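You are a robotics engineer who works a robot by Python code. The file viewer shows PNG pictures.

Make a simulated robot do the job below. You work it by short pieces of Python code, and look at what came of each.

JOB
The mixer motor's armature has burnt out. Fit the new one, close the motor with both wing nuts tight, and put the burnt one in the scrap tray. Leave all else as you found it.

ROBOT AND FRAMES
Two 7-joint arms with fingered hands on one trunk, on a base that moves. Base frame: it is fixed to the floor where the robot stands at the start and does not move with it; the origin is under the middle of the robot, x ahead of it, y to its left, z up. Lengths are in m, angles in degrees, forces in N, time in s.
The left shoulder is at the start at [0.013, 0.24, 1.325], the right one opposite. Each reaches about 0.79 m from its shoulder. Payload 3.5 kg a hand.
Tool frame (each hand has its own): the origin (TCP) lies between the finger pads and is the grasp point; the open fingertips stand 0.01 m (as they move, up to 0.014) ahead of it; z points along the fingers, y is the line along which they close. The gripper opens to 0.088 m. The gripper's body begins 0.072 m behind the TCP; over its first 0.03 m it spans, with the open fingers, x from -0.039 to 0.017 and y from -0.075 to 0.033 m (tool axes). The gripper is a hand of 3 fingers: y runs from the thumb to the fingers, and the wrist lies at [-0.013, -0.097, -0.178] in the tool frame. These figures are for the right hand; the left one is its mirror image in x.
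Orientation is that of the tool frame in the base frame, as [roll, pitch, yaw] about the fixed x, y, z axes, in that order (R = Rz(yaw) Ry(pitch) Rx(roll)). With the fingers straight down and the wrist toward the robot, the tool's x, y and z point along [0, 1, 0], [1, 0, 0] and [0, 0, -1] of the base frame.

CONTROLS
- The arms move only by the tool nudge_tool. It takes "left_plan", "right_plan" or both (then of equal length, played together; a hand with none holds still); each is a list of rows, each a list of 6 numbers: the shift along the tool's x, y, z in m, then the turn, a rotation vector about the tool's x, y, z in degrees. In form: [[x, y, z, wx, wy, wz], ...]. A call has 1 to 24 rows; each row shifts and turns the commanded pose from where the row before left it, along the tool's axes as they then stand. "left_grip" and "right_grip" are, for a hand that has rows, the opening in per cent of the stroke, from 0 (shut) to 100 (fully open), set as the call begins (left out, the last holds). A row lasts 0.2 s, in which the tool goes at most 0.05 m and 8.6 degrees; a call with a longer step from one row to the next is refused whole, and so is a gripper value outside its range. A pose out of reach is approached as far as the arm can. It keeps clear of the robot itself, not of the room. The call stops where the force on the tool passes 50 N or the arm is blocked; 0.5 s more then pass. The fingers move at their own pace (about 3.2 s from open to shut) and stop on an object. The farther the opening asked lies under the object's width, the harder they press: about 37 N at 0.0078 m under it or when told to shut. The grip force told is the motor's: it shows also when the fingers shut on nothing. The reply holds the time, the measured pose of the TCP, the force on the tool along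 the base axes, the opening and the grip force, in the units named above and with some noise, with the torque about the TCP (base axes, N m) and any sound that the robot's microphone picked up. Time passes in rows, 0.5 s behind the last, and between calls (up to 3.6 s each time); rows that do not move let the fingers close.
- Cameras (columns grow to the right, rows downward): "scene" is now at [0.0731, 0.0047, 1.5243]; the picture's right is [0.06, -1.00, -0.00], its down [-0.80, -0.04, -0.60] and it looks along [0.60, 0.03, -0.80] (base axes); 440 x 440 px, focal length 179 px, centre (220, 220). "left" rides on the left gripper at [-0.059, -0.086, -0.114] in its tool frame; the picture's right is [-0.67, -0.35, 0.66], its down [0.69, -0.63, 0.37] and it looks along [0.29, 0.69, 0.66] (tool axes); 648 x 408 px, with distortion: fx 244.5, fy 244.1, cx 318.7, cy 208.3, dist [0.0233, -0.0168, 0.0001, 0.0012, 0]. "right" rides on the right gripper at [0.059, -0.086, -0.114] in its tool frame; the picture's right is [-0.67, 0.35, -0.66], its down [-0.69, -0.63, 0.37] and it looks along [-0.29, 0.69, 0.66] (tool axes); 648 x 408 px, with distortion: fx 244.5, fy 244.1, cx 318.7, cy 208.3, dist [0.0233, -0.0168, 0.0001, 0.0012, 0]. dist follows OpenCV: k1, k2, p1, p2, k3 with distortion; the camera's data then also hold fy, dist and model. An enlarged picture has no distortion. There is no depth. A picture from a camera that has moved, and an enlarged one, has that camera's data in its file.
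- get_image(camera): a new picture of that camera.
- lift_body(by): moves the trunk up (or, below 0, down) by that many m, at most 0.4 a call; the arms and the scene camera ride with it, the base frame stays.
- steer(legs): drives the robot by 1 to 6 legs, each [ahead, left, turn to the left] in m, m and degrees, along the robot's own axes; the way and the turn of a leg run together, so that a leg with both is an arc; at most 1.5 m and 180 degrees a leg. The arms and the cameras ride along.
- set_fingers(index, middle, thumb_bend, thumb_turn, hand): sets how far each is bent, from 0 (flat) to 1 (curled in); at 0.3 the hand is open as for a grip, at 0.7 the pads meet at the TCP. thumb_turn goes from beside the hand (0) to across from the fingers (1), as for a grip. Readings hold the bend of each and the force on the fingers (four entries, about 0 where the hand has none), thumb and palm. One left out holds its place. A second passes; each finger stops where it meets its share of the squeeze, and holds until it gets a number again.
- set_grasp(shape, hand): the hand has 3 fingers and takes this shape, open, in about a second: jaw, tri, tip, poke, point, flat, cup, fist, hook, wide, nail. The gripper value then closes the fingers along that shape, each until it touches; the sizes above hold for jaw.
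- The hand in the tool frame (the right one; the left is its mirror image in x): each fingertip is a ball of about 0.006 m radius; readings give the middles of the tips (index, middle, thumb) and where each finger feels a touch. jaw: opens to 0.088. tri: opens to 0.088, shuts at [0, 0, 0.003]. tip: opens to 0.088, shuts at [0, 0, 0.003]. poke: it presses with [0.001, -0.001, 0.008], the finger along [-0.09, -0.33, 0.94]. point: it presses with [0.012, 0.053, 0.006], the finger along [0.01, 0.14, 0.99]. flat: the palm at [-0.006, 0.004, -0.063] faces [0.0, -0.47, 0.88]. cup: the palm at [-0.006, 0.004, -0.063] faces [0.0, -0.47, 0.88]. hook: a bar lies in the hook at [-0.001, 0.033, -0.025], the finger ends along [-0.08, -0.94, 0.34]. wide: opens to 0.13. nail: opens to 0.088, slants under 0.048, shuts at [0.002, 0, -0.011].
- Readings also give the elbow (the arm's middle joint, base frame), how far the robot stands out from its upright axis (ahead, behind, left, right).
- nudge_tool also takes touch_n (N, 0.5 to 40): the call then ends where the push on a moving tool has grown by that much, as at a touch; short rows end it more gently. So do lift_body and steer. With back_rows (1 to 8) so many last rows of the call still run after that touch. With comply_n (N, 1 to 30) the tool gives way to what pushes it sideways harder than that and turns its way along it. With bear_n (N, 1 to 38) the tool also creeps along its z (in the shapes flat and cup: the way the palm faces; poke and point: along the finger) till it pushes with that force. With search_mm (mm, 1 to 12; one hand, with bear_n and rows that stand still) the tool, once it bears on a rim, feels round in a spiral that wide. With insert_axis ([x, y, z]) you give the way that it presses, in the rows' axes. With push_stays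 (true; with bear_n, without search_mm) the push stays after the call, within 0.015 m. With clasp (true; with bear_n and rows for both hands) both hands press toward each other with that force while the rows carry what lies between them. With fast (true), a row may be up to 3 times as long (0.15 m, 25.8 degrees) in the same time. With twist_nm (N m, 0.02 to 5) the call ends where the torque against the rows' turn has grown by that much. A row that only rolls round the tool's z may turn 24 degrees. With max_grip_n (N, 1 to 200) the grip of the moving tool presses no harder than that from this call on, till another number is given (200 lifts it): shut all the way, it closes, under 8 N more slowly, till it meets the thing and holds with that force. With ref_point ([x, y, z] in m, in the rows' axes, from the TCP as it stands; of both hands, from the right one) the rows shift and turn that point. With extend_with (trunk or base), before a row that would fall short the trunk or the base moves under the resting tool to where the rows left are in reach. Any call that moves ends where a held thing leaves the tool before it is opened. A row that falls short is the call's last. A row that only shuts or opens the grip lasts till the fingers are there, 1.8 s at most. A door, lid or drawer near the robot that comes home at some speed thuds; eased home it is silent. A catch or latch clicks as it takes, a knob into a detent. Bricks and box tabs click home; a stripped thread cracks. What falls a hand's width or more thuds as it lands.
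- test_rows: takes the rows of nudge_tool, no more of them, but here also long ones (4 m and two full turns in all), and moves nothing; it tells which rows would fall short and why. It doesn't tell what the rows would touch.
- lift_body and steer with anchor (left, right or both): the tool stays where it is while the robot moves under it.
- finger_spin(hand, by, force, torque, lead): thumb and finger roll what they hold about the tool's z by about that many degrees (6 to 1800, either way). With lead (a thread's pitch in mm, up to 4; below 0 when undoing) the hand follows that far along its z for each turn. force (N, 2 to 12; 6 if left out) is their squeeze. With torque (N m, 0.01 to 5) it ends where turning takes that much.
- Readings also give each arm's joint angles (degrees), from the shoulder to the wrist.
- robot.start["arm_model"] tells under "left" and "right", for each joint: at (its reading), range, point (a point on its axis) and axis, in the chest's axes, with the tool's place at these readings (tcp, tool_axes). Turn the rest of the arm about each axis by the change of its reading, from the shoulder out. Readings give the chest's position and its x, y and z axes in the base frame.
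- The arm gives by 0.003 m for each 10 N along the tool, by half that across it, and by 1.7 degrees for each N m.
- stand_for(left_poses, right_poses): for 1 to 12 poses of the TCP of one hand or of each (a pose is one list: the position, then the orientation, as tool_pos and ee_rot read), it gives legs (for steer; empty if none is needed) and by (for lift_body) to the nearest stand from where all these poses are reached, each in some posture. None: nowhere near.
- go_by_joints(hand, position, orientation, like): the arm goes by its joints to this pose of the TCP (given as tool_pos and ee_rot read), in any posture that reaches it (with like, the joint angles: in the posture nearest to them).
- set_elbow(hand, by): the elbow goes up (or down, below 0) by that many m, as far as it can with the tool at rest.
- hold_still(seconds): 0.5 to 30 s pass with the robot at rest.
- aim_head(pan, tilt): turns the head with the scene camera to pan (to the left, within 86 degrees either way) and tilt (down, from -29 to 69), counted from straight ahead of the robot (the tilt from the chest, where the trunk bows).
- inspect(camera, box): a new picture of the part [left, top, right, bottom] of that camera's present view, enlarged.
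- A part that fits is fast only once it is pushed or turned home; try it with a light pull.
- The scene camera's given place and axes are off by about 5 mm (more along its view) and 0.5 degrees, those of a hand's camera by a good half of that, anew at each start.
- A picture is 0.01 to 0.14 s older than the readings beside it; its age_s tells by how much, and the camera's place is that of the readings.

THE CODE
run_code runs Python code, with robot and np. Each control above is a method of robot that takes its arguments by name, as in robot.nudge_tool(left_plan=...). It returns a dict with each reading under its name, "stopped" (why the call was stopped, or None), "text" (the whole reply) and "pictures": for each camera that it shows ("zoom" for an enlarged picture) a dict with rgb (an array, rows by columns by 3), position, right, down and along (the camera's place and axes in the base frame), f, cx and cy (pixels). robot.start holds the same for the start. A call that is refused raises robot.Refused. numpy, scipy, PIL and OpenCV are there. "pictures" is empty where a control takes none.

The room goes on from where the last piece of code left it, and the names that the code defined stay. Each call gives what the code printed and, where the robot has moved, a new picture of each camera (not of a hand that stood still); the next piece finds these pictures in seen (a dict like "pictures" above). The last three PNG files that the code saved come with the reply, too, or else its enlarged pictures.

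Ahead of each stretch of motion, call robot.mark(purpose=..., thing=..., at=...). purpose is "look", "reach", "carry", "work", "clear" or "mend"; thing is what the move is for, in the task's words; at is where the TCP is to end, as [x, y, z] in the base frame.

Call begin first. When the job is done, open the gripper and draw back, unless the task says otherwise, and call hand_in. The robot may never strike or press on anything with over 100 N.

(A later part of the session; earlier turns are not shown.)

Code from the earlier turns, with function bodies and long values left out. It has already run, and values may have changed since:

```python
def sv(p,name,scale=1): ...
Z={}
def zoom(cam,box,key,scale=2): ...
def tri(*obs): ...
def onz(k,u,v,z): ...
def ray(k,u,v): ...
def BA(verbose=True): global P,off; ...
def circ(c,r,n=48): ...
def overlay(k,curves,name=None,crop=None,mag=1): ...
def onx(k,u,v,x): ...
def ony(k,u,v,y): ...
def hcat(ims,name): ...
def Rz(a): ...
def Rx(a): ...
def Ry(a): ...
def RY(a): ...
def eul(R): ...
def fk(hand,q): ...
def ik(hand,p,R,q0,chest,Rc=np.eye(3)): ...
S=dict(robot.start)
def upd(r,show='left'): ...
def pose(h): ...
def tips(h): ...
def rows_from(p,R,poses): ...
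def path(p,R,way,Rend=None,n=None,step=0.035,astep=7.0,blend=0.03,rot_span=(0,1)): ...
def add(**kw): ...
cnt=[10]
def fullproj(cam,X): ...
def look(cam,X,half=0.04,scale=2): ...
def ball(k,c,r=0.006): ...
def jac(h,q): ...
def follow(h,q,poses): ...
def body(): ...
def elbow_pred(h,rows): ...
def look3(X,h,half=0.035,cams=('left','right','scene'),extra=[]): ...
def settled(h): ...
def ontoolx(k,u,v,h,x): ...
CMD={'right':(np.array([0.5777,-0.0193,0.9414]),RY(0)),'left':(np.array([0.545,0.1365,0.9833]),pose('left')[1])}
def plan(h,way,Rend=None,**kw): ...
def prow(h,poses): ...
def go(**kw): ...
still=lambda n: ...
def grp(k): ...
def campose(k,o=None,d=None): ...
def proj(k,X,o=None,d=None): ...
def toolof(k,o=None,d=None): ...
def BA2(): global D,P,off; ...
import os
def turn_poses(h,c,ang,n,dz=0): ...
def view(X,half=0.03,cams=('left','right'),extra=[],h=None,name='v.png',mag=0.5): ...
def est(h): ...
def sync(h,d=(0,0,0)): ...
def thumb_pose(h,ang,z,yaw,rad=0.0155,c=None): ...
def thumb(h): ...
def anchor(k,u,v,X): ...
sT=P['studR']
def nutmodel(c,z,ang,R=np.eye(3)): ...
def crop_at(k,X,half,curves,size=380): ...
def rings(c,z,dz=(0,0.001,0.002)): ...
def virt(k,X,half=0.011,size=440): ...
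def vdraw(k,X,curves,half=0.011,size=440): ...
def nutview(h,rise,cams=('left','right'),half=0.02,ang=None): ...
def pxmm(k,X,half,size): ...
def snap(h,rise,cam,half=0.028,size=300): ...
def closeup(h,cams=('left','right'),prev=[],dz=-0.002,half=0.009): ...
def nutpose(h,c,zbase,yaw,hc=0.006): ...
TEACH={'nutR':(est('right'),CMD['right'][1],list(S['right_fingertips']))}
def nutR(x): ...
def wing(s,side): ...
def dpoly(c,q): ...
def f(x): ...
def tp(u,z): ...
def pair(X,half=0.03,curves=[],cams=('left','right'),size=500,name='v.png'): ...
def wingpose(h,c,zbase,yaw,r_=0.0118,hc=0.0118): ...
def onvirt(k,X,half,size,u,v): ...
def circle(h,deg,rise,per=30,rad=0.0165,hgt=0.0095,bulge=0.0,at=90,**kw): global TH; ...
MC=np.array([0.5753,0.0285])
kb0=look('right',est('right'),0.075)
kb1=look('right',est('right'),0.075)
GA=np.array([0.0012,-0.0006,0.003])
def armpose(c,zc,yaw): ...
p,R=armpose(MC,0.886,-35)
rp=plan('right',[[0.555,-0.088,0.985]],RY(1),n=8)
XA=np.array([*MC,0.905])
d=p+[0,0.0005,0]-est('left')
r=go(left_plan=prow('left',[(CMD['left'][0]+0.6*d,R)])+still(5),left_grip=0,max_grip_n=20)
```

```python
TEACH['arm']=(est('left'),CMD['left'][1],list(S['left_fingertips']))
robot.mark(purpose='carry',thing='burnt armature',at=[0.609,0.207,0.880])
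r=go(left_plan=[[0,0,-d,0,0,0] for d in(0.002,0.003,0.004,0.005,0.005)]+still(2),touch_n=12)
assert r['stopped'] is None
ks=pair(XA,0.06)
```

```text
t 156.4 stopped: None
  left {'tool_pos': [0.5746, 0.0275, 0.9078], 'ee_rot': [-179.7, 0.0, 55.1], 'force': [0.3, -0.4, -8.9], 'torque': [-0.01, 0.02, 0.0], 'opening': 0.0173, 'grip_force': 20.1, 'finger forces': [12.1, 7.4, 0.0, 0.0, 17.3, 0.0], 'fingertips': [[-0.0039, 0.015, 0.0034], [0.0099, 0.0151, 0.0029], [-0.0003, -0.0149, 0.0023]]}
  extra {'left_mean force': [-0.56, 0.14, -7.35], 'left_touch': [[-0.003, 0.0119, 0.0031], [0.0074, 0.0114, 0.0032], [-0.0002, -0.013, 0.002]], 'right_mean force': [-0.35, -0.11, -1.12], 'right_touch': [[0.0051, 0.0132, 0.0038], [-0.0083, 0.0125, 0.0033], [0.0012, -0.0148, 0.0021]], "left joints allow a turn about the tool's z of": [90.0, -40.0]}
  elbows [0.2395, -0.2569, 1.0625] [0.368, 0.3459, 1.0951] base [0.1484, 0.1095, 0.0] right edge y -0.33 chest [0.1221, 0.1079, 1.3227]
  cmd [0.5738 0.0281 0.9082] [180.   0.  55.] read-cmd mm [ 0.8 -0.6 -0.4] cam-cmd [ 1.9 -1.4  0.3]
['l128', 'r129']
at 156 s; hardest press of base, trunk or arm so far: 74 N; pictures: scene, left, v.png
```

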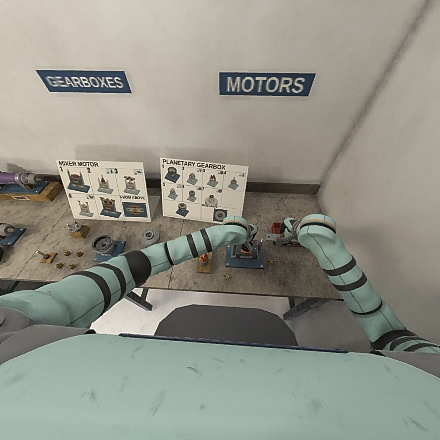

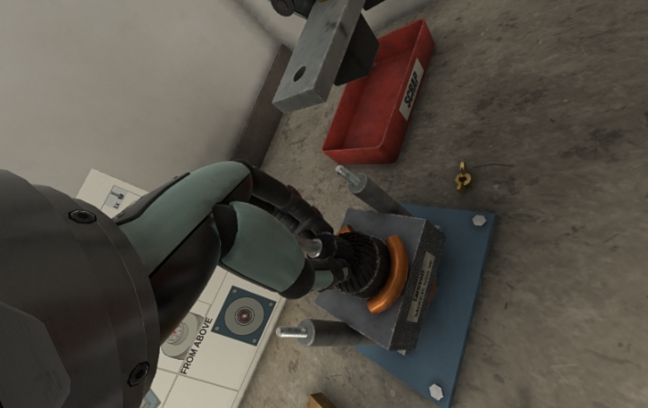

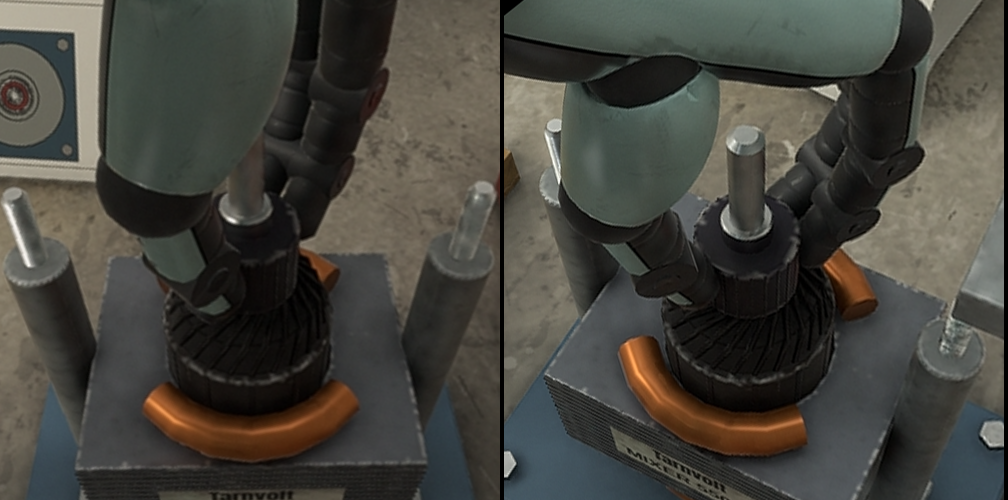

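```python
r=go(left_plan=[[0,0,-d,0,0,0] for d in(0.005,0.008,0.010,0.012,0.014,0.015,0.015,0.014,0.010,0.005)])
p=est('left'); Xb=p+RY(-35)@[0.002,0,0.003]
def armmodel(Xc,R=np.eye(3)):
    # Xc: middle of the commutator
    return [Xc+circ([0,0,z],r_)@R.T for z,r_ in[(.0425,.003),(.0085,.0125),(-.026,.0225),(-.069,.0225),(-.110,.004)]]
ks=pair(Xb-[0,0,.035],0.085,armmodel(Xb),cams=('left','right','scene'),size=480)
```

```text
t 158.7 stopped: None
  left {'tool_pos': [0.5759, 0.026, 1.0157], 'ee_rot': [180.0, -0.2, 55.0], 'force': [-0.1, 0.3, -8.4], 'torque': [-0.01, 0.0, 0.02], 'opening': 0.0172, 'grip_force': 20.1, 'finger forces': [11.9, 7.5, 0.1, 0.0, 17.3, 0.0], 'fingertips': [[-0.0039, 0.015, 0.0034], [0.0099, 0.0151, 0.0029], [-0.0003, -0.0149, 0.0023]]}
  extra {'left_touch': [[-0.0027, 0.0121, 0.0032], [0.0078, 0.0109, 0.003], [0.0008, -0.0121, 0.0015]], 'right_touch': [[0.0045, 0.0131, 0.0038], [-0.0088, 0.0126, 0.0037], [-0.0006, -0.0151, 0.0018]], "left joints allow a turn about the tool's z of": [120.0, -40.0]}
  elbows [0.2408, -0.2598, 1.0619] [0.3996, 0.3576, 1.1292] base [0.1484, 0.1095, 0.0] right edge y -0.33 chest [0.1228, 0.1064, 1.3253]
  cmd [0.5738 0.0281 1.0162] [180.   0.  55.] read-cmd mm [ 2.1 -2.1 -0.5] cam-cmd [ 1.9 -0.4 -0.4]
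Traceback (most recent call last):
  File "code78", line 7, in <module>
    ks=pair(Xb-[0,0,.035],0.085,armmodel(Xb),cams=('left','right','scene'),size=480)
  File "code47", line 8, in pair
    ks=[look(c,X,half*1.45) for c in cams]
        ~~~~^^^^^^^^^^^^^^^
  File "code14", line 11, in look
    cnt[0]+=1; key=cam[0]+str(cnt[0]); zoom(cam,[float(v) for v in(uv[0]-w,uv[1]-h,uv[0]+w,uv[1]+h)],key,scale); return key
                                       ~~~~^^^^^^^^^^^^^^^^^^^^^^^^^^^^^^^^^^^^^^^^^^^^^^^^^^^^^^^^^^^^^^^^^^^^
  File "code2", line 4, in zoom
    r=robot.inspect(camera=cam,box=box); p=r['pictures']['zoom']; p=dict(p); p['scale']=scale; Z[key]=p; sv(p,key+'.png',scale); return p
Refused: -30.10109927314977 is not a number from 0 to 648
at 159 s; hardest press of base, trunk or arm so far: 74 N; pictures: scene, left, l130.png
```

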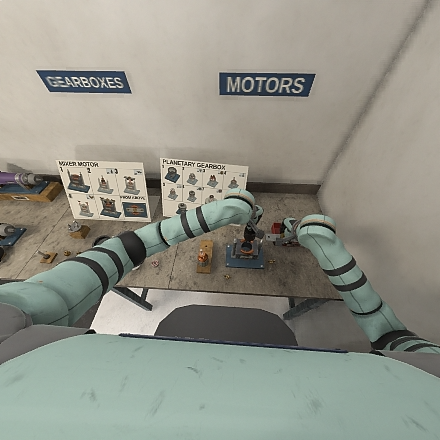

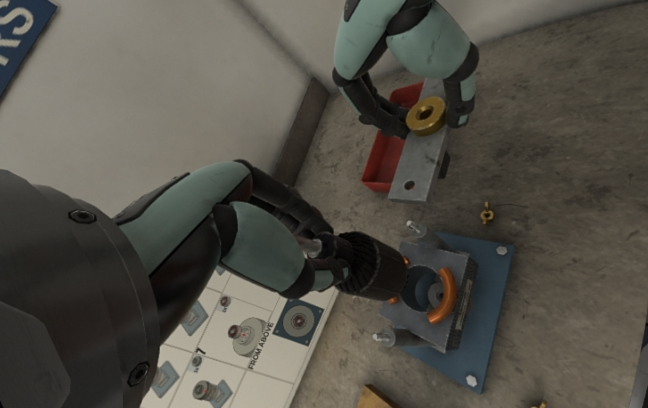

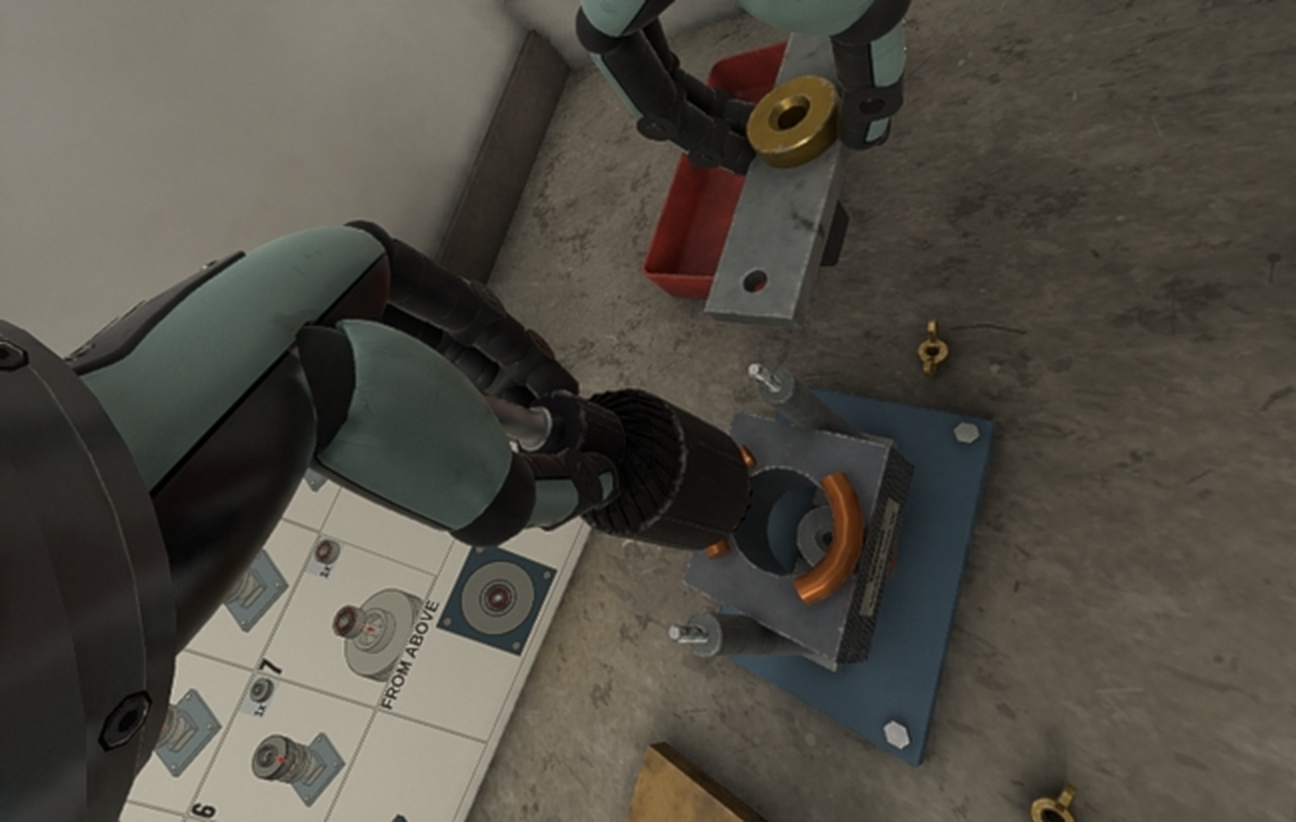

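```python
def look(cam,X,half=0.04,scale=2):
    uv,p=fullproj(cam,X); d=(np.array(X)-p['position'])@p['along']; H,W=p['rgb'].shape[:2]; h=min(half*p['f']/d,H/2-1); w=h*W/H
    uv=np.array([np.clip(uv[0],w+.01,W-w-.01),np.clip(uv[1],h+.01,H-h-.01)])
    cnt[0]+=1; key=cam[0]+str(cnt[0]); zoom(cam,[float(v) for v in(uv[0]-w,uv[1]-h,uv[0]+w,uv[1]+h)],key,scale); return key
ks=pair(Xb-[0,0,.055],0.06,armmodel(Xb),cams=('left','right','scene'),size=480)
```

```text
['l132', 'r133', 's134']
at 159 s; hardest press of base, trunk or arm so far: 74 N; pictures: v.png
```

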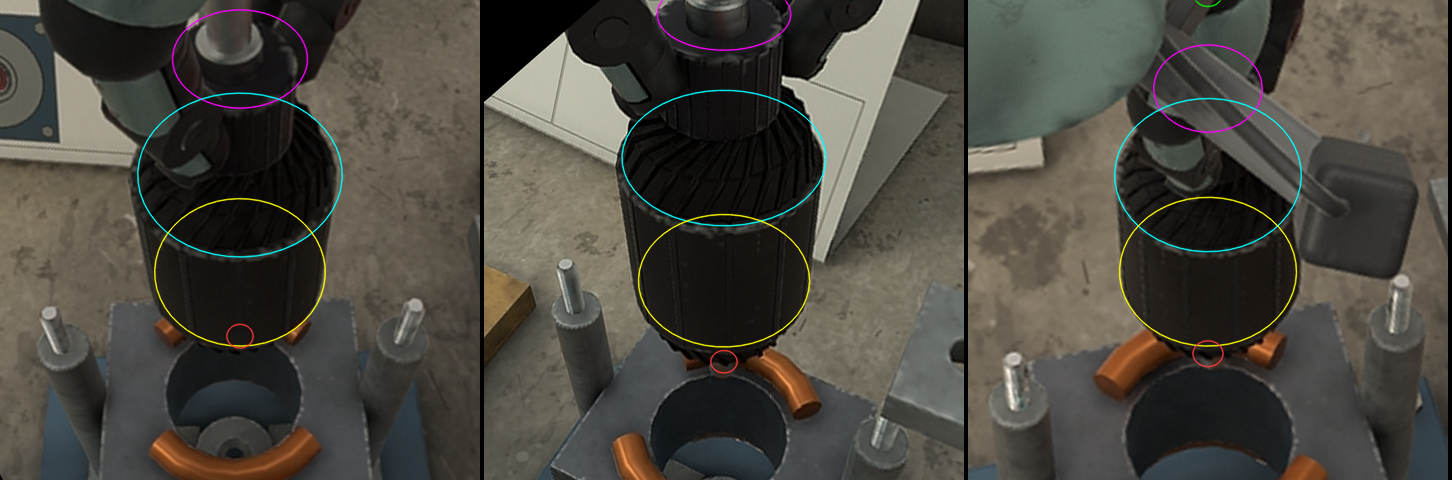

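```python
GA=np.array([0.003,-0.0007,0.003]); HO=P['hole'][:2]
sync('left'); p,R=armpose(HO,0.782+0.110+0.016,-35)
r=go(left_plan=plan('left',[[0.625,0.07,1.025],[p[0],p[1],1.0],p],R,step=0.03,blend=0.045))
Xb=est('left')+R@GA
ks=pair(np.array([*HO,0.805]),0.04,armmodel(Xb)[3:]+[circ(P['hole'],.0045)],cams=('left','right','scene'),size=480)
```

```text
t 162.1 stopped: None
  left {'tool_pos': [0.6067, 0.2045, 0.9119], 'ee_rot': [180.0, -0.2, 55.0], 'force': [0.1, -0.1, -8.7], 'torque': [-0.06, 0.01, 0.02], 'opening': 0.017, 'grip_force': 20.1, 'finger forces': [11.8, 7.8, 0.0, 0.0, 17.7, 0.0], 'fingertips': [[-0.0039, 0.015, 0.0034], [0.0099, 0.0151, 0.0029], [0.0015, -0.0152, 0.0018]]}
  extra {'left_touch': [[-0.0026, 0.0112, 0.0026], [0.0079, 0.0122, 0.0035], [0.0007, -0.0115, 0.0019]], 'right_touch': [[0.0047, 0.0136, 0.0037], [-0.0092, 0.0133, 0.0043], [0.0008, -0.0159, 0.0024]], "left joints allow a turn about the tool's z of": [120.0, -80.0]}
  elbows [0.2408, -0.2598, 1.0619] [0.3339, 0.48, 1.1106] base [0.1484, 0.1095, 0.0] right edge y -0.329 chest [0.1222, 0.1089, 1.3242]
  cmd [0.6082 0.2052 0.911 ] [180.   0.  55.] read-cmd mm [-1.5 -0.7  0.9] cam-cmd [-1.4 -0.6  0.7]
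['l135', 'r136', 's137']
at 162 s; hardest press of base, trunk or arm so far: 74 N; pictures: scene, left, v.png
```

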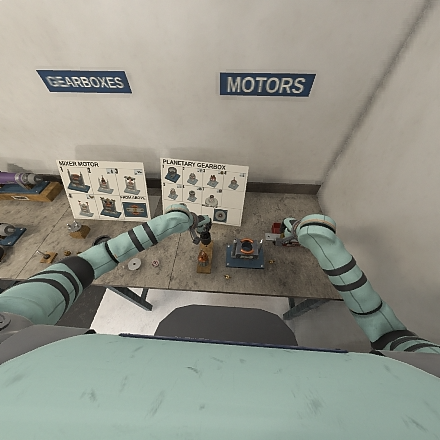

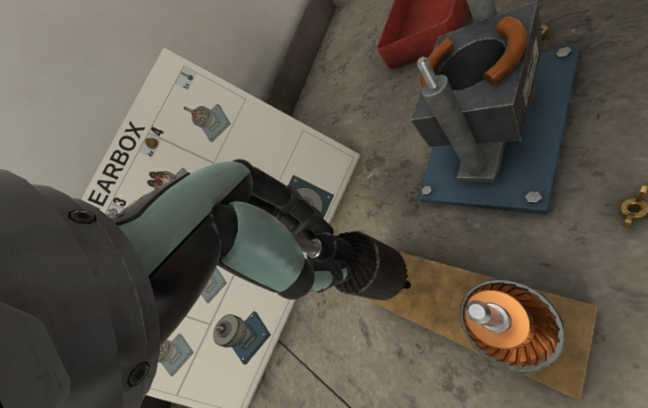

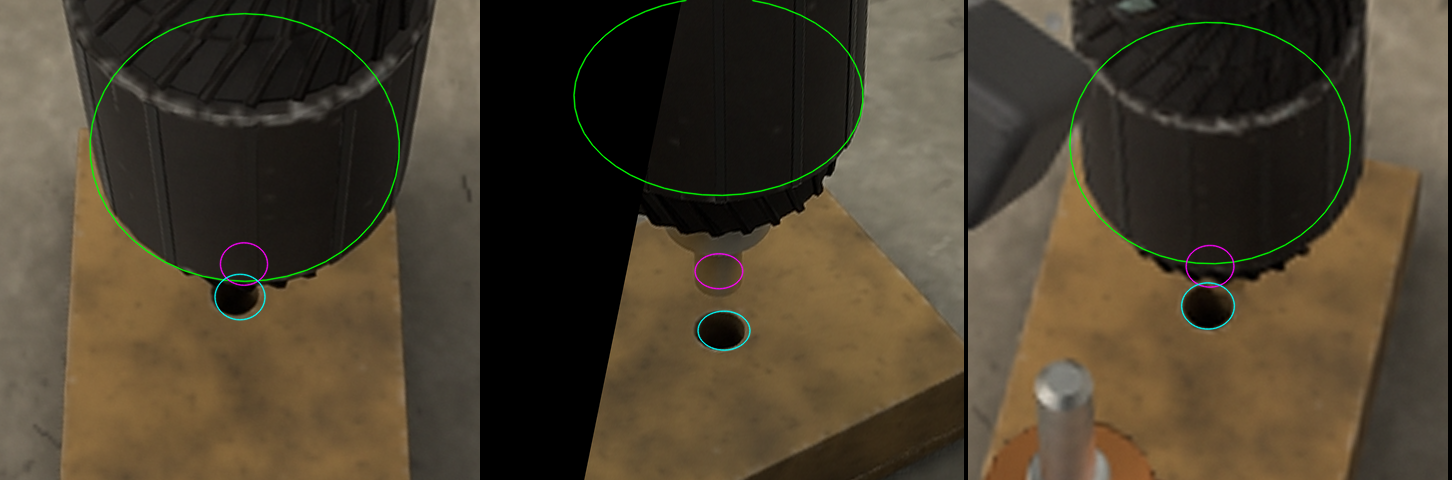

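```python
def rel(h,ds):
    p,R=CMD[h]; ps=[]
    for d in ds: p=p+np.array(d); ps.append((p,R))
    return prow(h,ps)
r=go(left_plan=rel('left',[[.0010,.0012,-.004],[.0006,.0006,-.005],[0,0,-.0035]]),touch_n=4,show=False); print(r['stopped'],est('left'),r['left_force'])
Xb=est('left')+R@GA
ks=pair(np.array([*HO,0.79]),0.025,armmodel(Xb)[3:]+[circ(P['hole'],.0045)],cams=('left','right','scene'),size=420)
```

```text
None [0.6073 0.2078 0.8999] [0.1, 0.6, -7.5]
['l138', 'r139', 's140']
at 163 s; hardest press of base, trunk or arm so far: 74 N; pictures: scene, left, v.png
```

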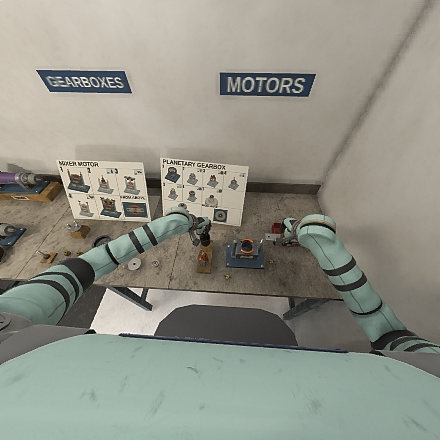

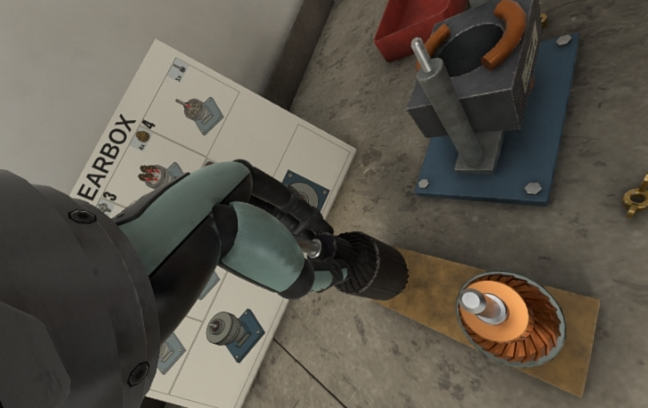

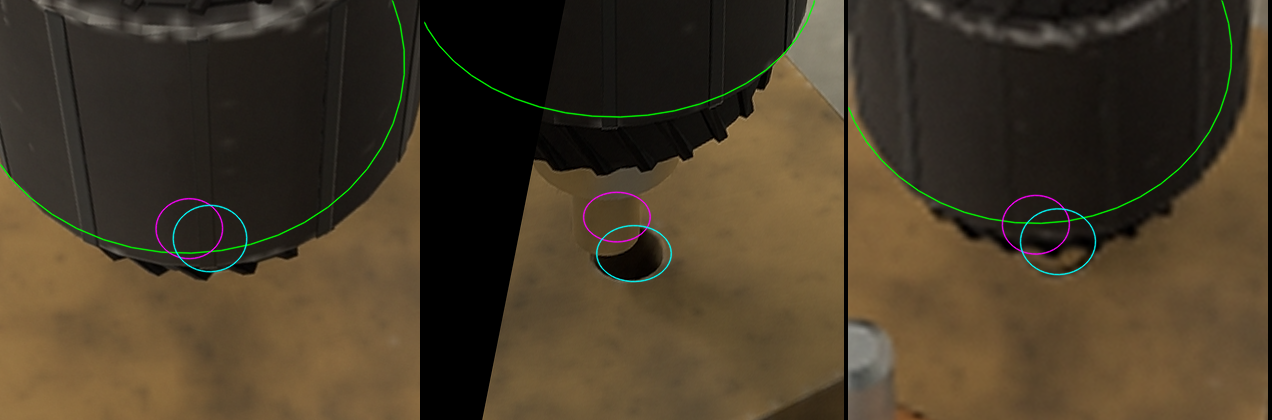

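```python
r=go(left_plan=rel('left',[[.0013,-.0005,-.0005],[.0012,-.0004,-.0005]]),touch_n=4,show=False); print(r['stopped'],est('left'),r['left_force'])
Xb=est('left')+R@GA
ks=pair(np.array([*HO,0.79]),0.025,armmodel(Xb)[3:4]+[circ(P['hole'],.0045)],cams=('right','scene'),size=420)
```

```text
None [0.6106 0.2071 0.8983] [0.3, -0.3, -8.5]
['r141', 's142']
at 164 s; hardest press of base, trunk or arm so far: 74 N; pictures: scene, v.png
```

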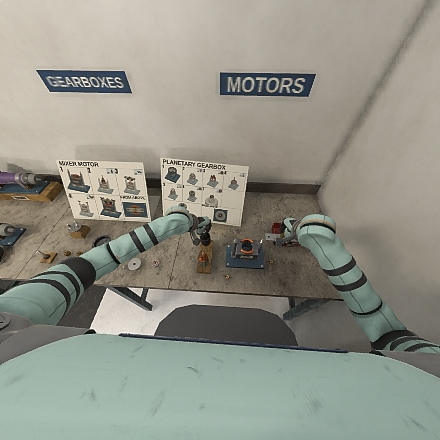

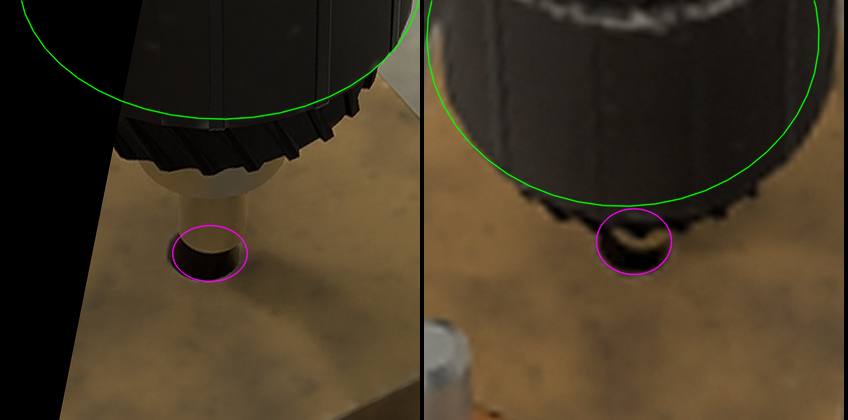

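```python
r=go(left_plan=rel('left',[[-.0003,.0005,-.0015]]+[[0,0,-.0015]]*3+[[0,0,-.0025]]*4+[[0,0,-.0015]]*4),touch_n=6,show=False); print(r['stopped'],est('left'),r['left_force'],r['left_torque'])
ks=pair(np.array([*HO,0.80]),0.04,cams=('right','scene'),size=380)
```

```text
stopped in row 12 (left hand): the force on the tool changed by as much as was asked; the commanded pose now lies on the row's line, as far along as the tool got [0.6112 0.206  0.8795] [0.4, 0.2, -5.8] [-0.02, -0.01, -0.03]
['r143', 's144']
at 167 s; hardest press of base, trunk or arm so far: 74 N; pictures: scene, left, v.png
```

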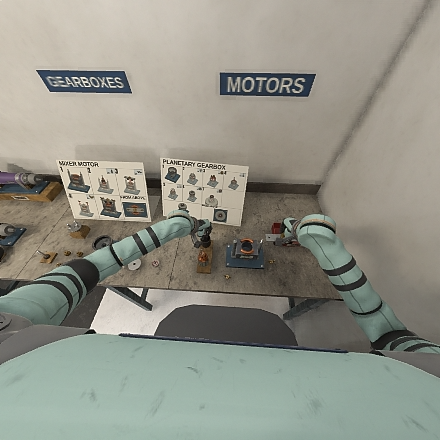

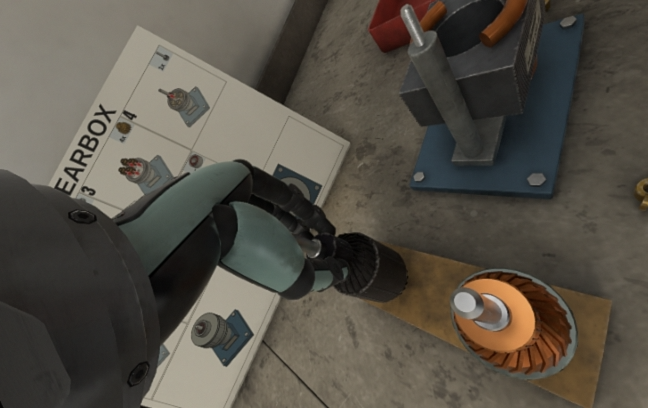

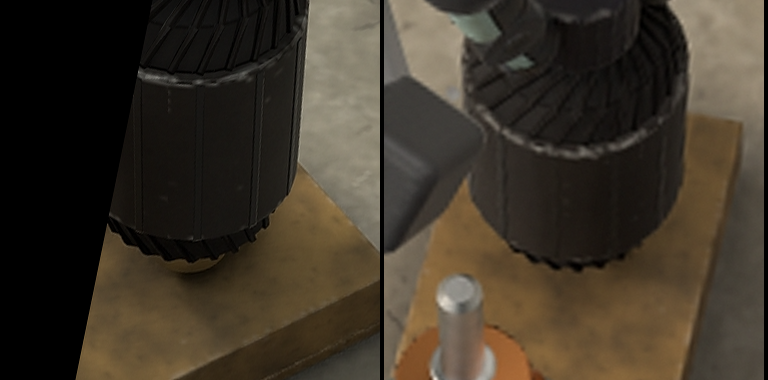

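```python
TEACH['park']=(est('left'),CMD['left'][1])
robot.mark(purpose='clear',thing='burnt armature',at=[0.61,0.206,0.94])
CMD['left']=(est('left'),CMD['left'][1])
r=go(left_plan=rel('left',[[0,0,-.001]])+still(3),left_grip=48,show=False); print(r['left_opening'],r['left_force'],r['left_finger forces'])
NA=P['newtop'][:2]; p,R=armpose(NA,0.8768,-35)
robot.mark(purpose='reach',thing='new armature',at=[float(v) for v in p])
sync('left'); p0=CMD['left'][0]
r=go(left_plan=plan('left',[[p0[0],p0[1],0.957],[p[0],p[1],0.957],[p[0],p[1],0.94]],R,step=0.025,blend=0.018))
ks=pair(np.array([*NA,0.89]),0.05,armmodel(np.array([*NA,.8768]))[:3],cams=('left','scene'),size=450)
```

```text
0.0396 [0.6, -0.2, -0.3] [0.0, 0.0, 0.0, 0.0, 0.1, 0.0]
t 171.0 stopped: None
  left {'tool_pos': [0.5175, 0.2043, 0.9422], 'ee_rot': [-179.8, 0.0, 55.0], 'force': [0.4, 0.2, -0.2], 'torque': [0.04, -0.05, -0.01], 'opening': 0.0418, 'grip_force': 0.0, 'finger forces': [0.1, 0.1, 0.1, 0.0, 0.0, 0.1], 'fingertips': [[-0.0055, 0.0268, 0.0028], [0.0092, 0.027, 0.0032], [-0.0004, -0.028, 0.0028]]}
  extra {'right_touch': [[0.0037, 0.013, 0.0032], [-0.0093, 0.0122, 0.0032], [0.0009, -0.0155, 0.002]], "left joints allow a turn about the tool's z of": [270.0, -80.0]}
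  elbows [0.2405, -0.2592, 1.0613] [0.2886, 0.5105, 1.1038] base [0.1484, 0.1095, 0.0] right edge y -0.329 chest [0.1204, 0.1084, 1.3254]
  cmd [0.5183 0.205  0.94  ] [180.   0.  55.] read-cmd mm [-0.8 -0.7  2.2] cam-cmd [ 0.5 -0.8  1.6]
['l145', 's146']
at 171 s; hardest press of base, trunk or arm so far: 74 N; pictures: scene, left, v.png
```

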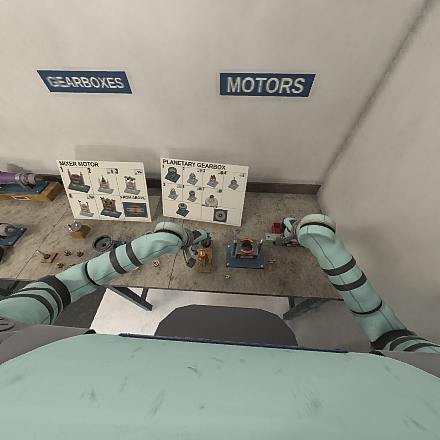

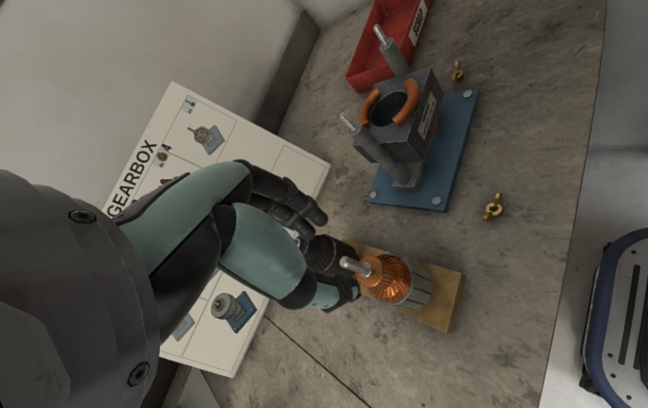

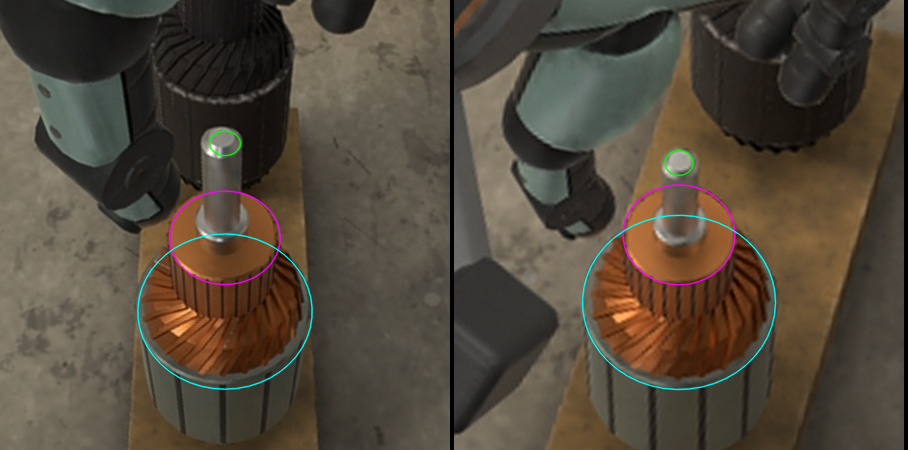

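```python
CMD['left']=(CMD['left'][0]+0.7*(est('left')-CMD['left'][0]),R); p=p+[0.0004,0.0008,0]
r=go(left_plan=plan('left',[p],R,n=6),show=False); d=p-est('left'); print(r['stopped'],d,r['left_finger forces'])
r=go(left_plan=prow('left',[(CMD['left'][0]+0.6*d,R)])+still(5),left_grip=0,max_grip_n=20)
ks=pair(np.array([*NA,0.885]),0.04,armmodel(np.array([*NA,.8768]))[:3],cams=('left',),size=380)
```

```text
None [ 0.0003 -0.0013  0.0006] [0.0, 0.0, 0.1, 0.1, 0.1, 0.0]
t 175.2 stopped: None
  left {'tool_pos': [0.5185, 0.2054, 0.8799], 'ee_rot': [-179.8, 0.0, 55.1], 'force': [-0.3, -0.2, -0.5], 'torque': [-0.02, -0.02, -0.01], 'opening': 0.0162, 'grip_force': 14.3, 'finger forces': [6.2, 7.0, 0.0, 0.0, 11.2, 0.1], 'fingertips': [[-0.0057, 0.0086, 0.0031], [0.0086, 0.0144, 0.003], [-0.0001, -0.0149, 0.0022]]}
  extra {'left_mean force': [0.29, -0.19, 0.44], 'left_touch': [[-0.0033, 0.0067, 0.003], [0.0089, 0.0121, 0.0041], [0.0005, -0.0113, 0.0022]], 'right_mean force': [-0.18, -0.24, -1.38], 'right_touch': [[0.0061, 0.0132, 0.0031], [-0.0092, 0.0129, 0.0041], [-0.0001, -0.0153, 0.0024]], "left joints allow a turn about the tool's z of": [270.0, -80.0]}
  elbows [0.2405, -0.2592, 1.0613] [0.2701, 0.5011, 1.0892] base [0.1484, 0.1095, 0.0] right edge y -0.329 chest [0.1203, 0.1084, 1.3254]
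  cmd [0.5189 0.205  0.8802] [180.   0.  55.] read-cmd mm [-0.4  0.4 -0.3] cam-cmd [ 0.6  0.4 -0.7]
['l147']
at 175 s; hardest press of base, trunk or arm so far: 74 N; pictures: scene, left, v.png
```

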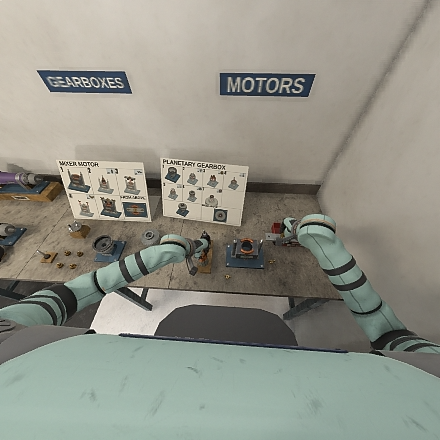

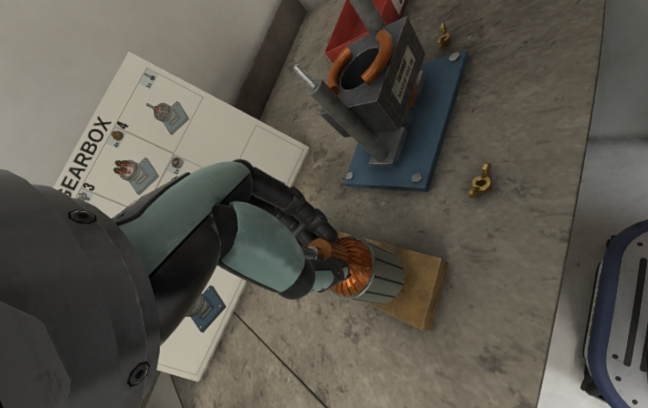

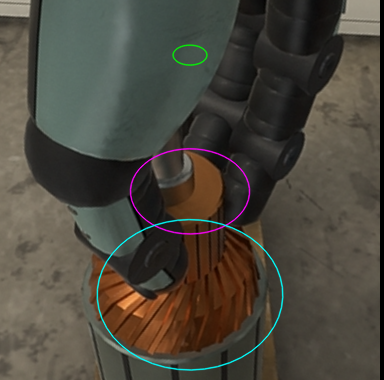

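```python
robot.mark(purpose='mend',thing='new armature',at=[0.520,0.208,0.880])
r=go(left_plan=[[0.0012,0,0,0,0,0]]*2+still(1),left_grip=35)
ks=pair(np.array([*NA,0.885]),0.05,armmodel(np.array([*NA,.8768]))[:3],cams=('left','scene'),size=450)
```

```text
t 176.3 stopped: None
  left {'tool_pos': [0.5203, 0.2066, 0.8801], 'ee_rot': [-179.8, 0.1, 55.2], 'force': [0.3, 0.8, 0.2], 'torque': [-0.01, 0.03, -0.01], 'opening': 0.0294, 'grip_force': 0.0, 'finger forces': [0.0, 0.0, 0.0, 0.0, 0.1, 0.1], 'fingertips': [[-0.0054, 0.0207, 0.003], [0.0091, 0.0206, 0.0028], [0.0002, -0.0213, 0.002]]}
  extra {'right_touch': [[0.0054, 0.013, 0.0028], [-0.0086, 0.0126, 0.0042], [0.0007, -0.0146, 0.0019]], "left joints allow a turn about the tool's z of": [270.0, -80.0]}
  elbows [0.2405, -0.2592, 1.0613] [0.2728, 0.5005, 1.0859] base [0.1484, 0.1095, 0.0] right edge y -0.329 chest [0.1203, 0.1085, 1.3254]
  cmd [0.5203 0.207  0.8802] [180.   0.  55.] read-cmd mm [ 0.  -0.4 -0.1] cam-cmd [ 0.  -0.2 -1. ]
['l148', 's149']
at 176 s; hardest press of base, trunk or arm so far: 74 N; pictures: scene, left, v.png
```

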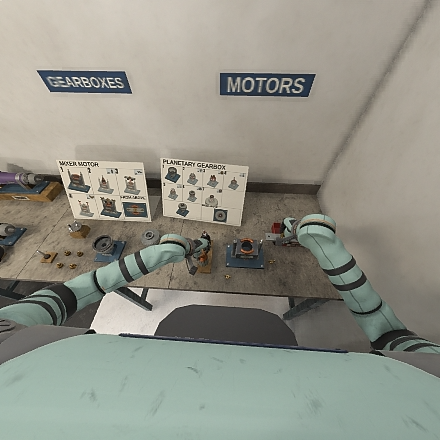

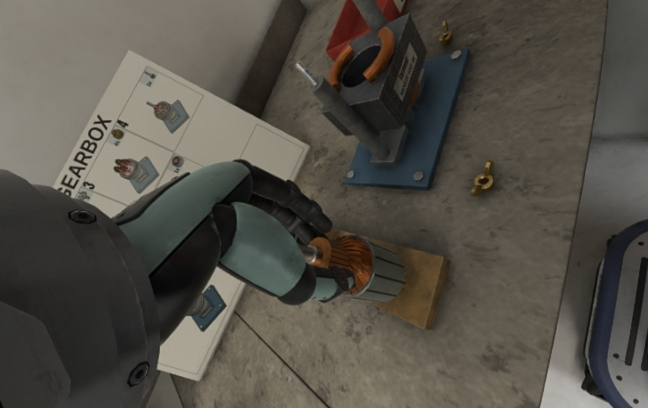

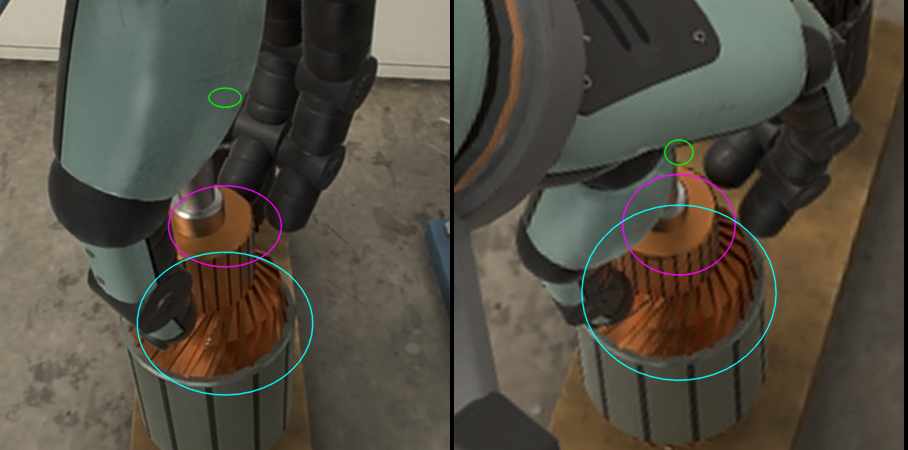

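```python
r=go(left_plan=[[0.0021,-0.0014,0,0,0,0]]*2,show=False); print(est('left'))
r=go(left_plan=still(6),left_grip=0,max_grip_n=20)
ks=pair(np.array([*NA,0.885]),0.05,armmodel(est('left')+R@np.array([0.001,-0.0007,0.003]))[:3],cams=('left','scene'),size=400)
```

```text
[0.5203 0.213  0.8794]
t 179.2 stopped: None
  left {'tool_pos': [0.5206, 0.2127, 0.8795], 'ee_rot': [-179.8, 0.1, 55.2], 'force': [0.7, 0.5, -0.1], 'torque': [-0.07, 0.01, 0.04], 'opening': 0.0183, 'grip_force': 20.1, 'finger forces': [11.2, 7.0, 0.0, 0.0, 17.8, 0.1], 'fingertips': [[-0.0054, 0.0147, 0.0029], [0.0089, 0.015, 0.0033], [-0.0001, -0.0135, 0.0023]]}
  extra {'left_mean force': [0.21, -0.25, 0.16], 'left_touch': [[-0.0039, 0.0131, 0.0025], [0.0082, 0.0123, 0.0022], [0.0001, -0.01, 0.0021]], 'right_mean force': [0.04, 0.1, -1.42], 'right_touch': [[0.0043, 0.0131, 0.0027], [-0.0093, 0.0129, 0.0044], [0.0003, -0.0148, 0.0015]], "left joints allow a turn about the tool's z of": [270.0, -80.0]}
  elbows [0.2405, -0.2592, 1.0613] [0.2723, 0.5027, 1.0892] base [0.1484, 0.1095, 0.0] right edge y -0.329 chest [0.1204, 0.1084, 1.3254]
  cmd [0.5204 0.212  0.8802] [180.   0.  55.] read-cmd mm [ 0.2  0.7 -0.7] cam-cmd [-0.1  1.3 -1.5]
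['l150', 's151']
at 179 s; hardest press of base, trunk or arm so far: 74 N; pictures: scene, left, v.png
```

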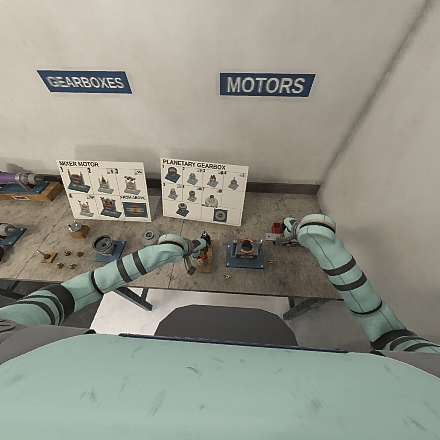

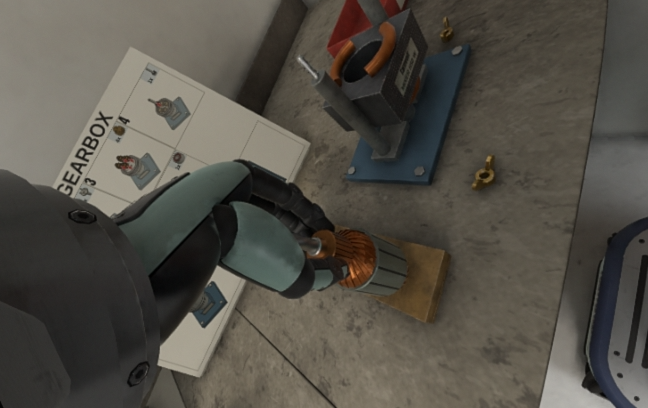

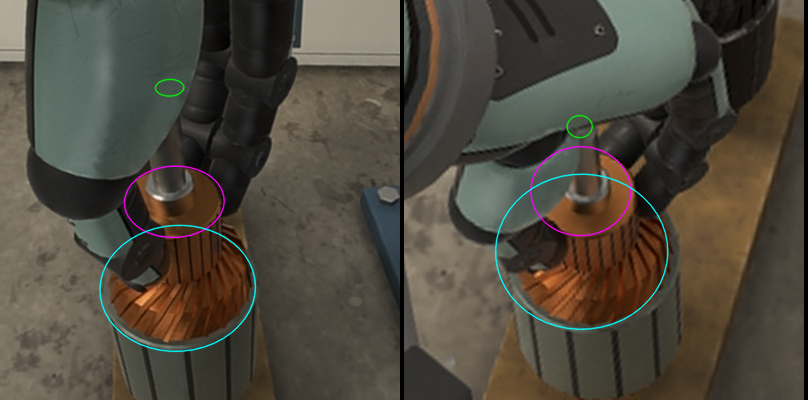

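```python
GA=np.array([0.0012,-0.0002,0.003]); pm,R=armpose(MC,0.886,-35)
robot.mark(purpose='carry',thing='new armature',at=[float(v) for v in pm])
r=go(left_plan=rel('left',[[-.0007,-.0025,0],[-.0007,-.0025,0]]+[[0,0,d] for d in(.002,.003,.004,.005,.005,.005)]),touch_n=13,show=False); print(r['stopped'],r['left_force'],r['left_fingertips'])
assert r['stopped'] is None and r['left_force'][2]>-11
sync('left'); p0=CMD['left'][0]
r=go(left_plan=plan('left',[[p0[0],p0[1]-.005,1.025],[0.522,0.075,1.03],[pm[0],pm[1],1.016]],R,step=0.03,blend=0.045))
Xb=est('left')+R@GA
ks=pair(Xb-[0,0,.065],0.06,armmodel(Xb)[1:]+[circ([*MC,.8613],.0235)],cams=('left','right','scene'),size=480)
```

```text
None [-0.3, -0.4, -7.4] [[-0.006, 0.0151, 0.0026], [0.0082, 0.0168, 0.003], [-0.0001, -0.0135, 0.0023]]
t 185.0 stopped: None
  left {'tool_pos': [0.5759, 0.0256, 1.0168], 'ee_rot': [-179.7, 0.1, 55.2], 'force': [-0.7, 0.3, -7.4], 'torque': [0.0, 0.02, 0.02], 'opening': 0.0175, 'grip_force': 20.2, 'finger forces': [10.4, 5.9, 0.0, 0.0, 16.5, 0.0], 'fingertips': [[-0.006, 0.0151, 0.0026], [0.0099, 0.0147, 0.0029], [-0.0001, -0.0135, 0.0023]]}
  extra {'left_touch': [[-0.0045, 0.0121, 0.0034], [0.008, 0.0121, 0.0027], [0.0007, -0.0116, 0.0021]], 'right_touch': [[0.0048, 0.0134, 0.0032], [-0.009, 0.0134, 0.0046], [0.0013, -0.0145, 0.0019]], "left joints allow a turn about the tool's z of": [120.0, -40.0]}
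  elbows [0.2383, -0.2596, 1.0622] [0.4013, 0.352, 1.129] base [0.1484, 0.1095, 0.0] right edge y -0.33 chest [0.1222, 0.1076, 1.3231]
  cmd [0.5748 0.0274 1.016 ] [180.   0.  55.] read-cmd mm [ 1.1 -1.8  0.8] cam-cmd [ 0.4 -1.6  1.9]
['l152', 'r153', 's154']
at 185 s; hardest press of base, trunk or arm so far: 74 N; pictures: scene, left, v.png
```

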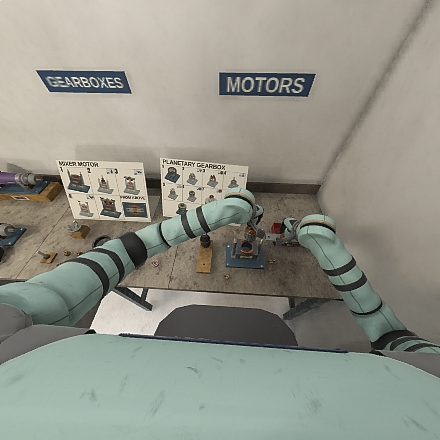

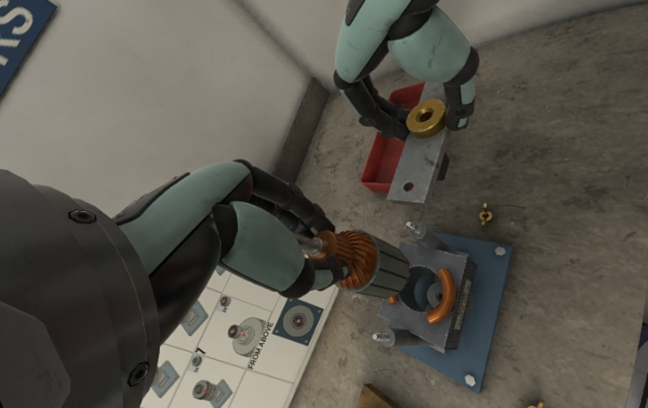

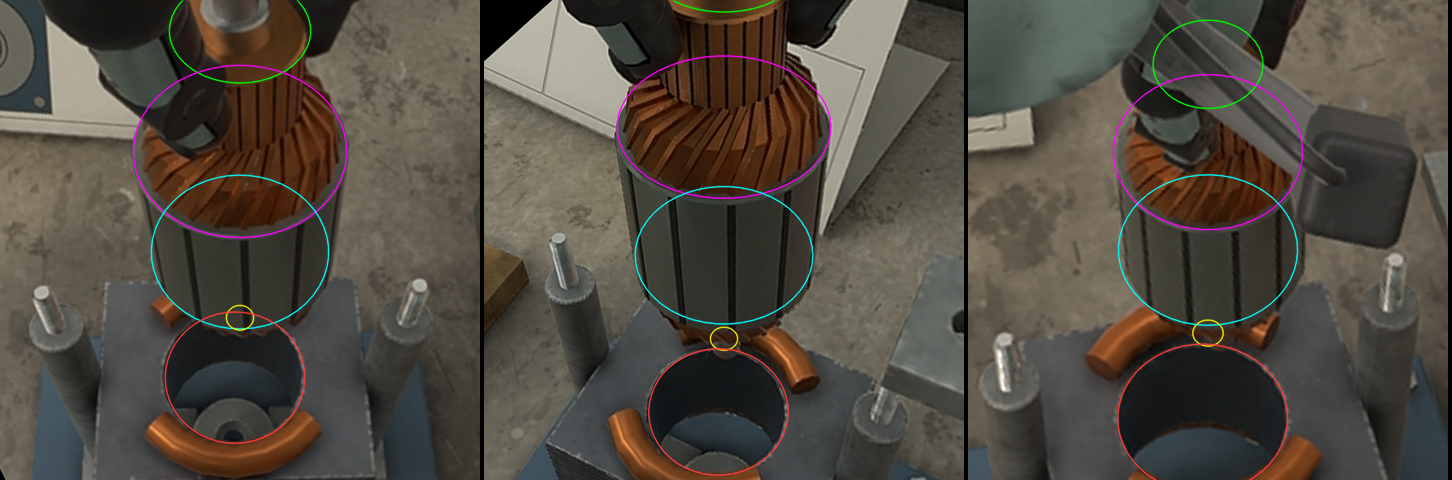

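```python
r=go(left_plan=rel('left',[[-.0002,.0006,-.006],[-.0002,.0008,-.014],[0,.0008,-.018],[0,0,-.018],[0,0,-.013],[0,0,-.006]]),show=False); print(r['stopped'],est('left'),r['left_force'])
Xb=est('left')+R@GA
ks=pair(np.array([*MC,.875]),0.042,armmodel(Xb)[3:4]+[circ([*MC,.8613],.0235)],cams=('left','right','scene'),size=480)
```

```text
None [0.5756 0.0284 0.9405] [0.3, 0.7, -8.0]
['l155', 'r156', 's157']
at 187 s; hardest press of base, trunk or arm so far: 74 N; pictures: scene, left, v.png
```

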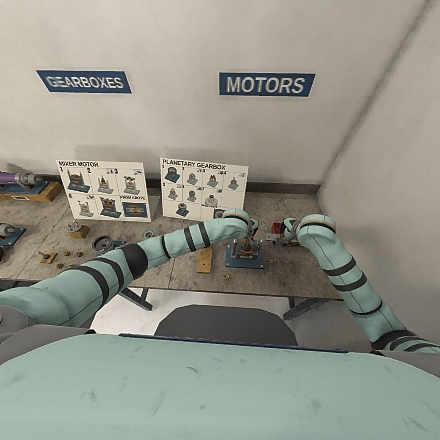

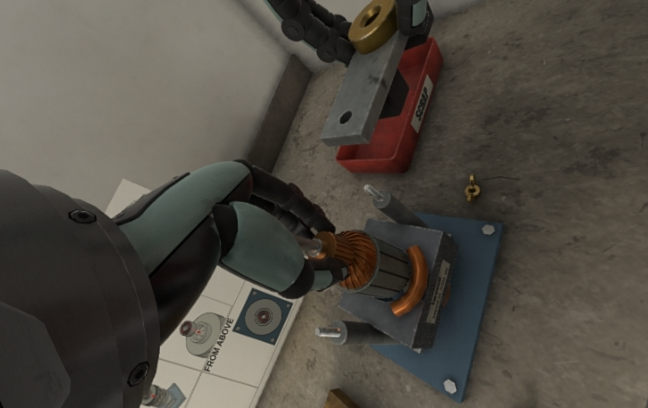

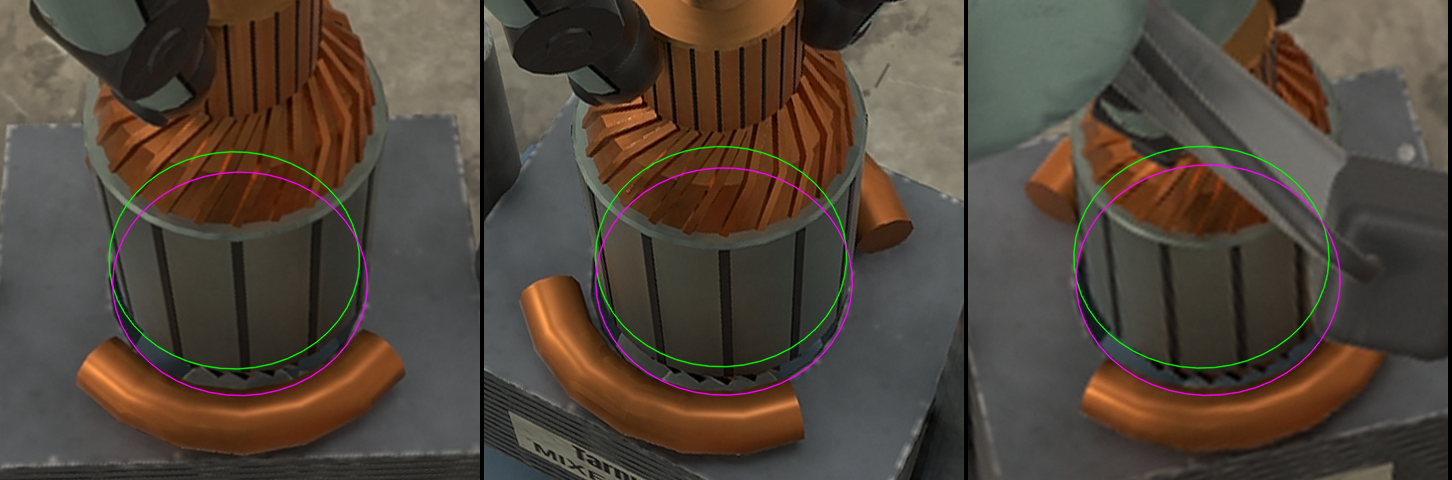

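```python
r=go(left_plan=rel('left',[[0,-.0002,-.002]]+[[0,0,-d] for d in[.002]*5+[.004]*5+[.0025]*5+[.002]*3+[.0012]*4]),touch_n=7,show=False); print(r['stopped'],est('left'),r['left_force'],r['left_torque'],r['left_fingertips'],TEACH['arm'][0])
ks=pair(XA,0.05,[circ(P['shaft'],.003),circ([*MC,.8945],.0125),circ(sT,.002)],size=450)
```

```text
stopped in row 23 (left hand): the force on the tool changed by as much as was asked; the commanded pose now lies on the row's line, as far along as the tool got [0.5761 0.0274 0.8884] [-1.3, 0.5, -5.5] [0.05, 0.04, 0.01] [[-0.006, 0.0151, 0.0026], [0.0089, 0.0139, 0.0034], [0.0008, -0.0148, 0.0021]] [0.575  0.0269 0.8888]
['l158', 'r159']
at 192 s; hardest press of base, trunk or arm so far: 74 N; pictures: scene, left, v.png
```

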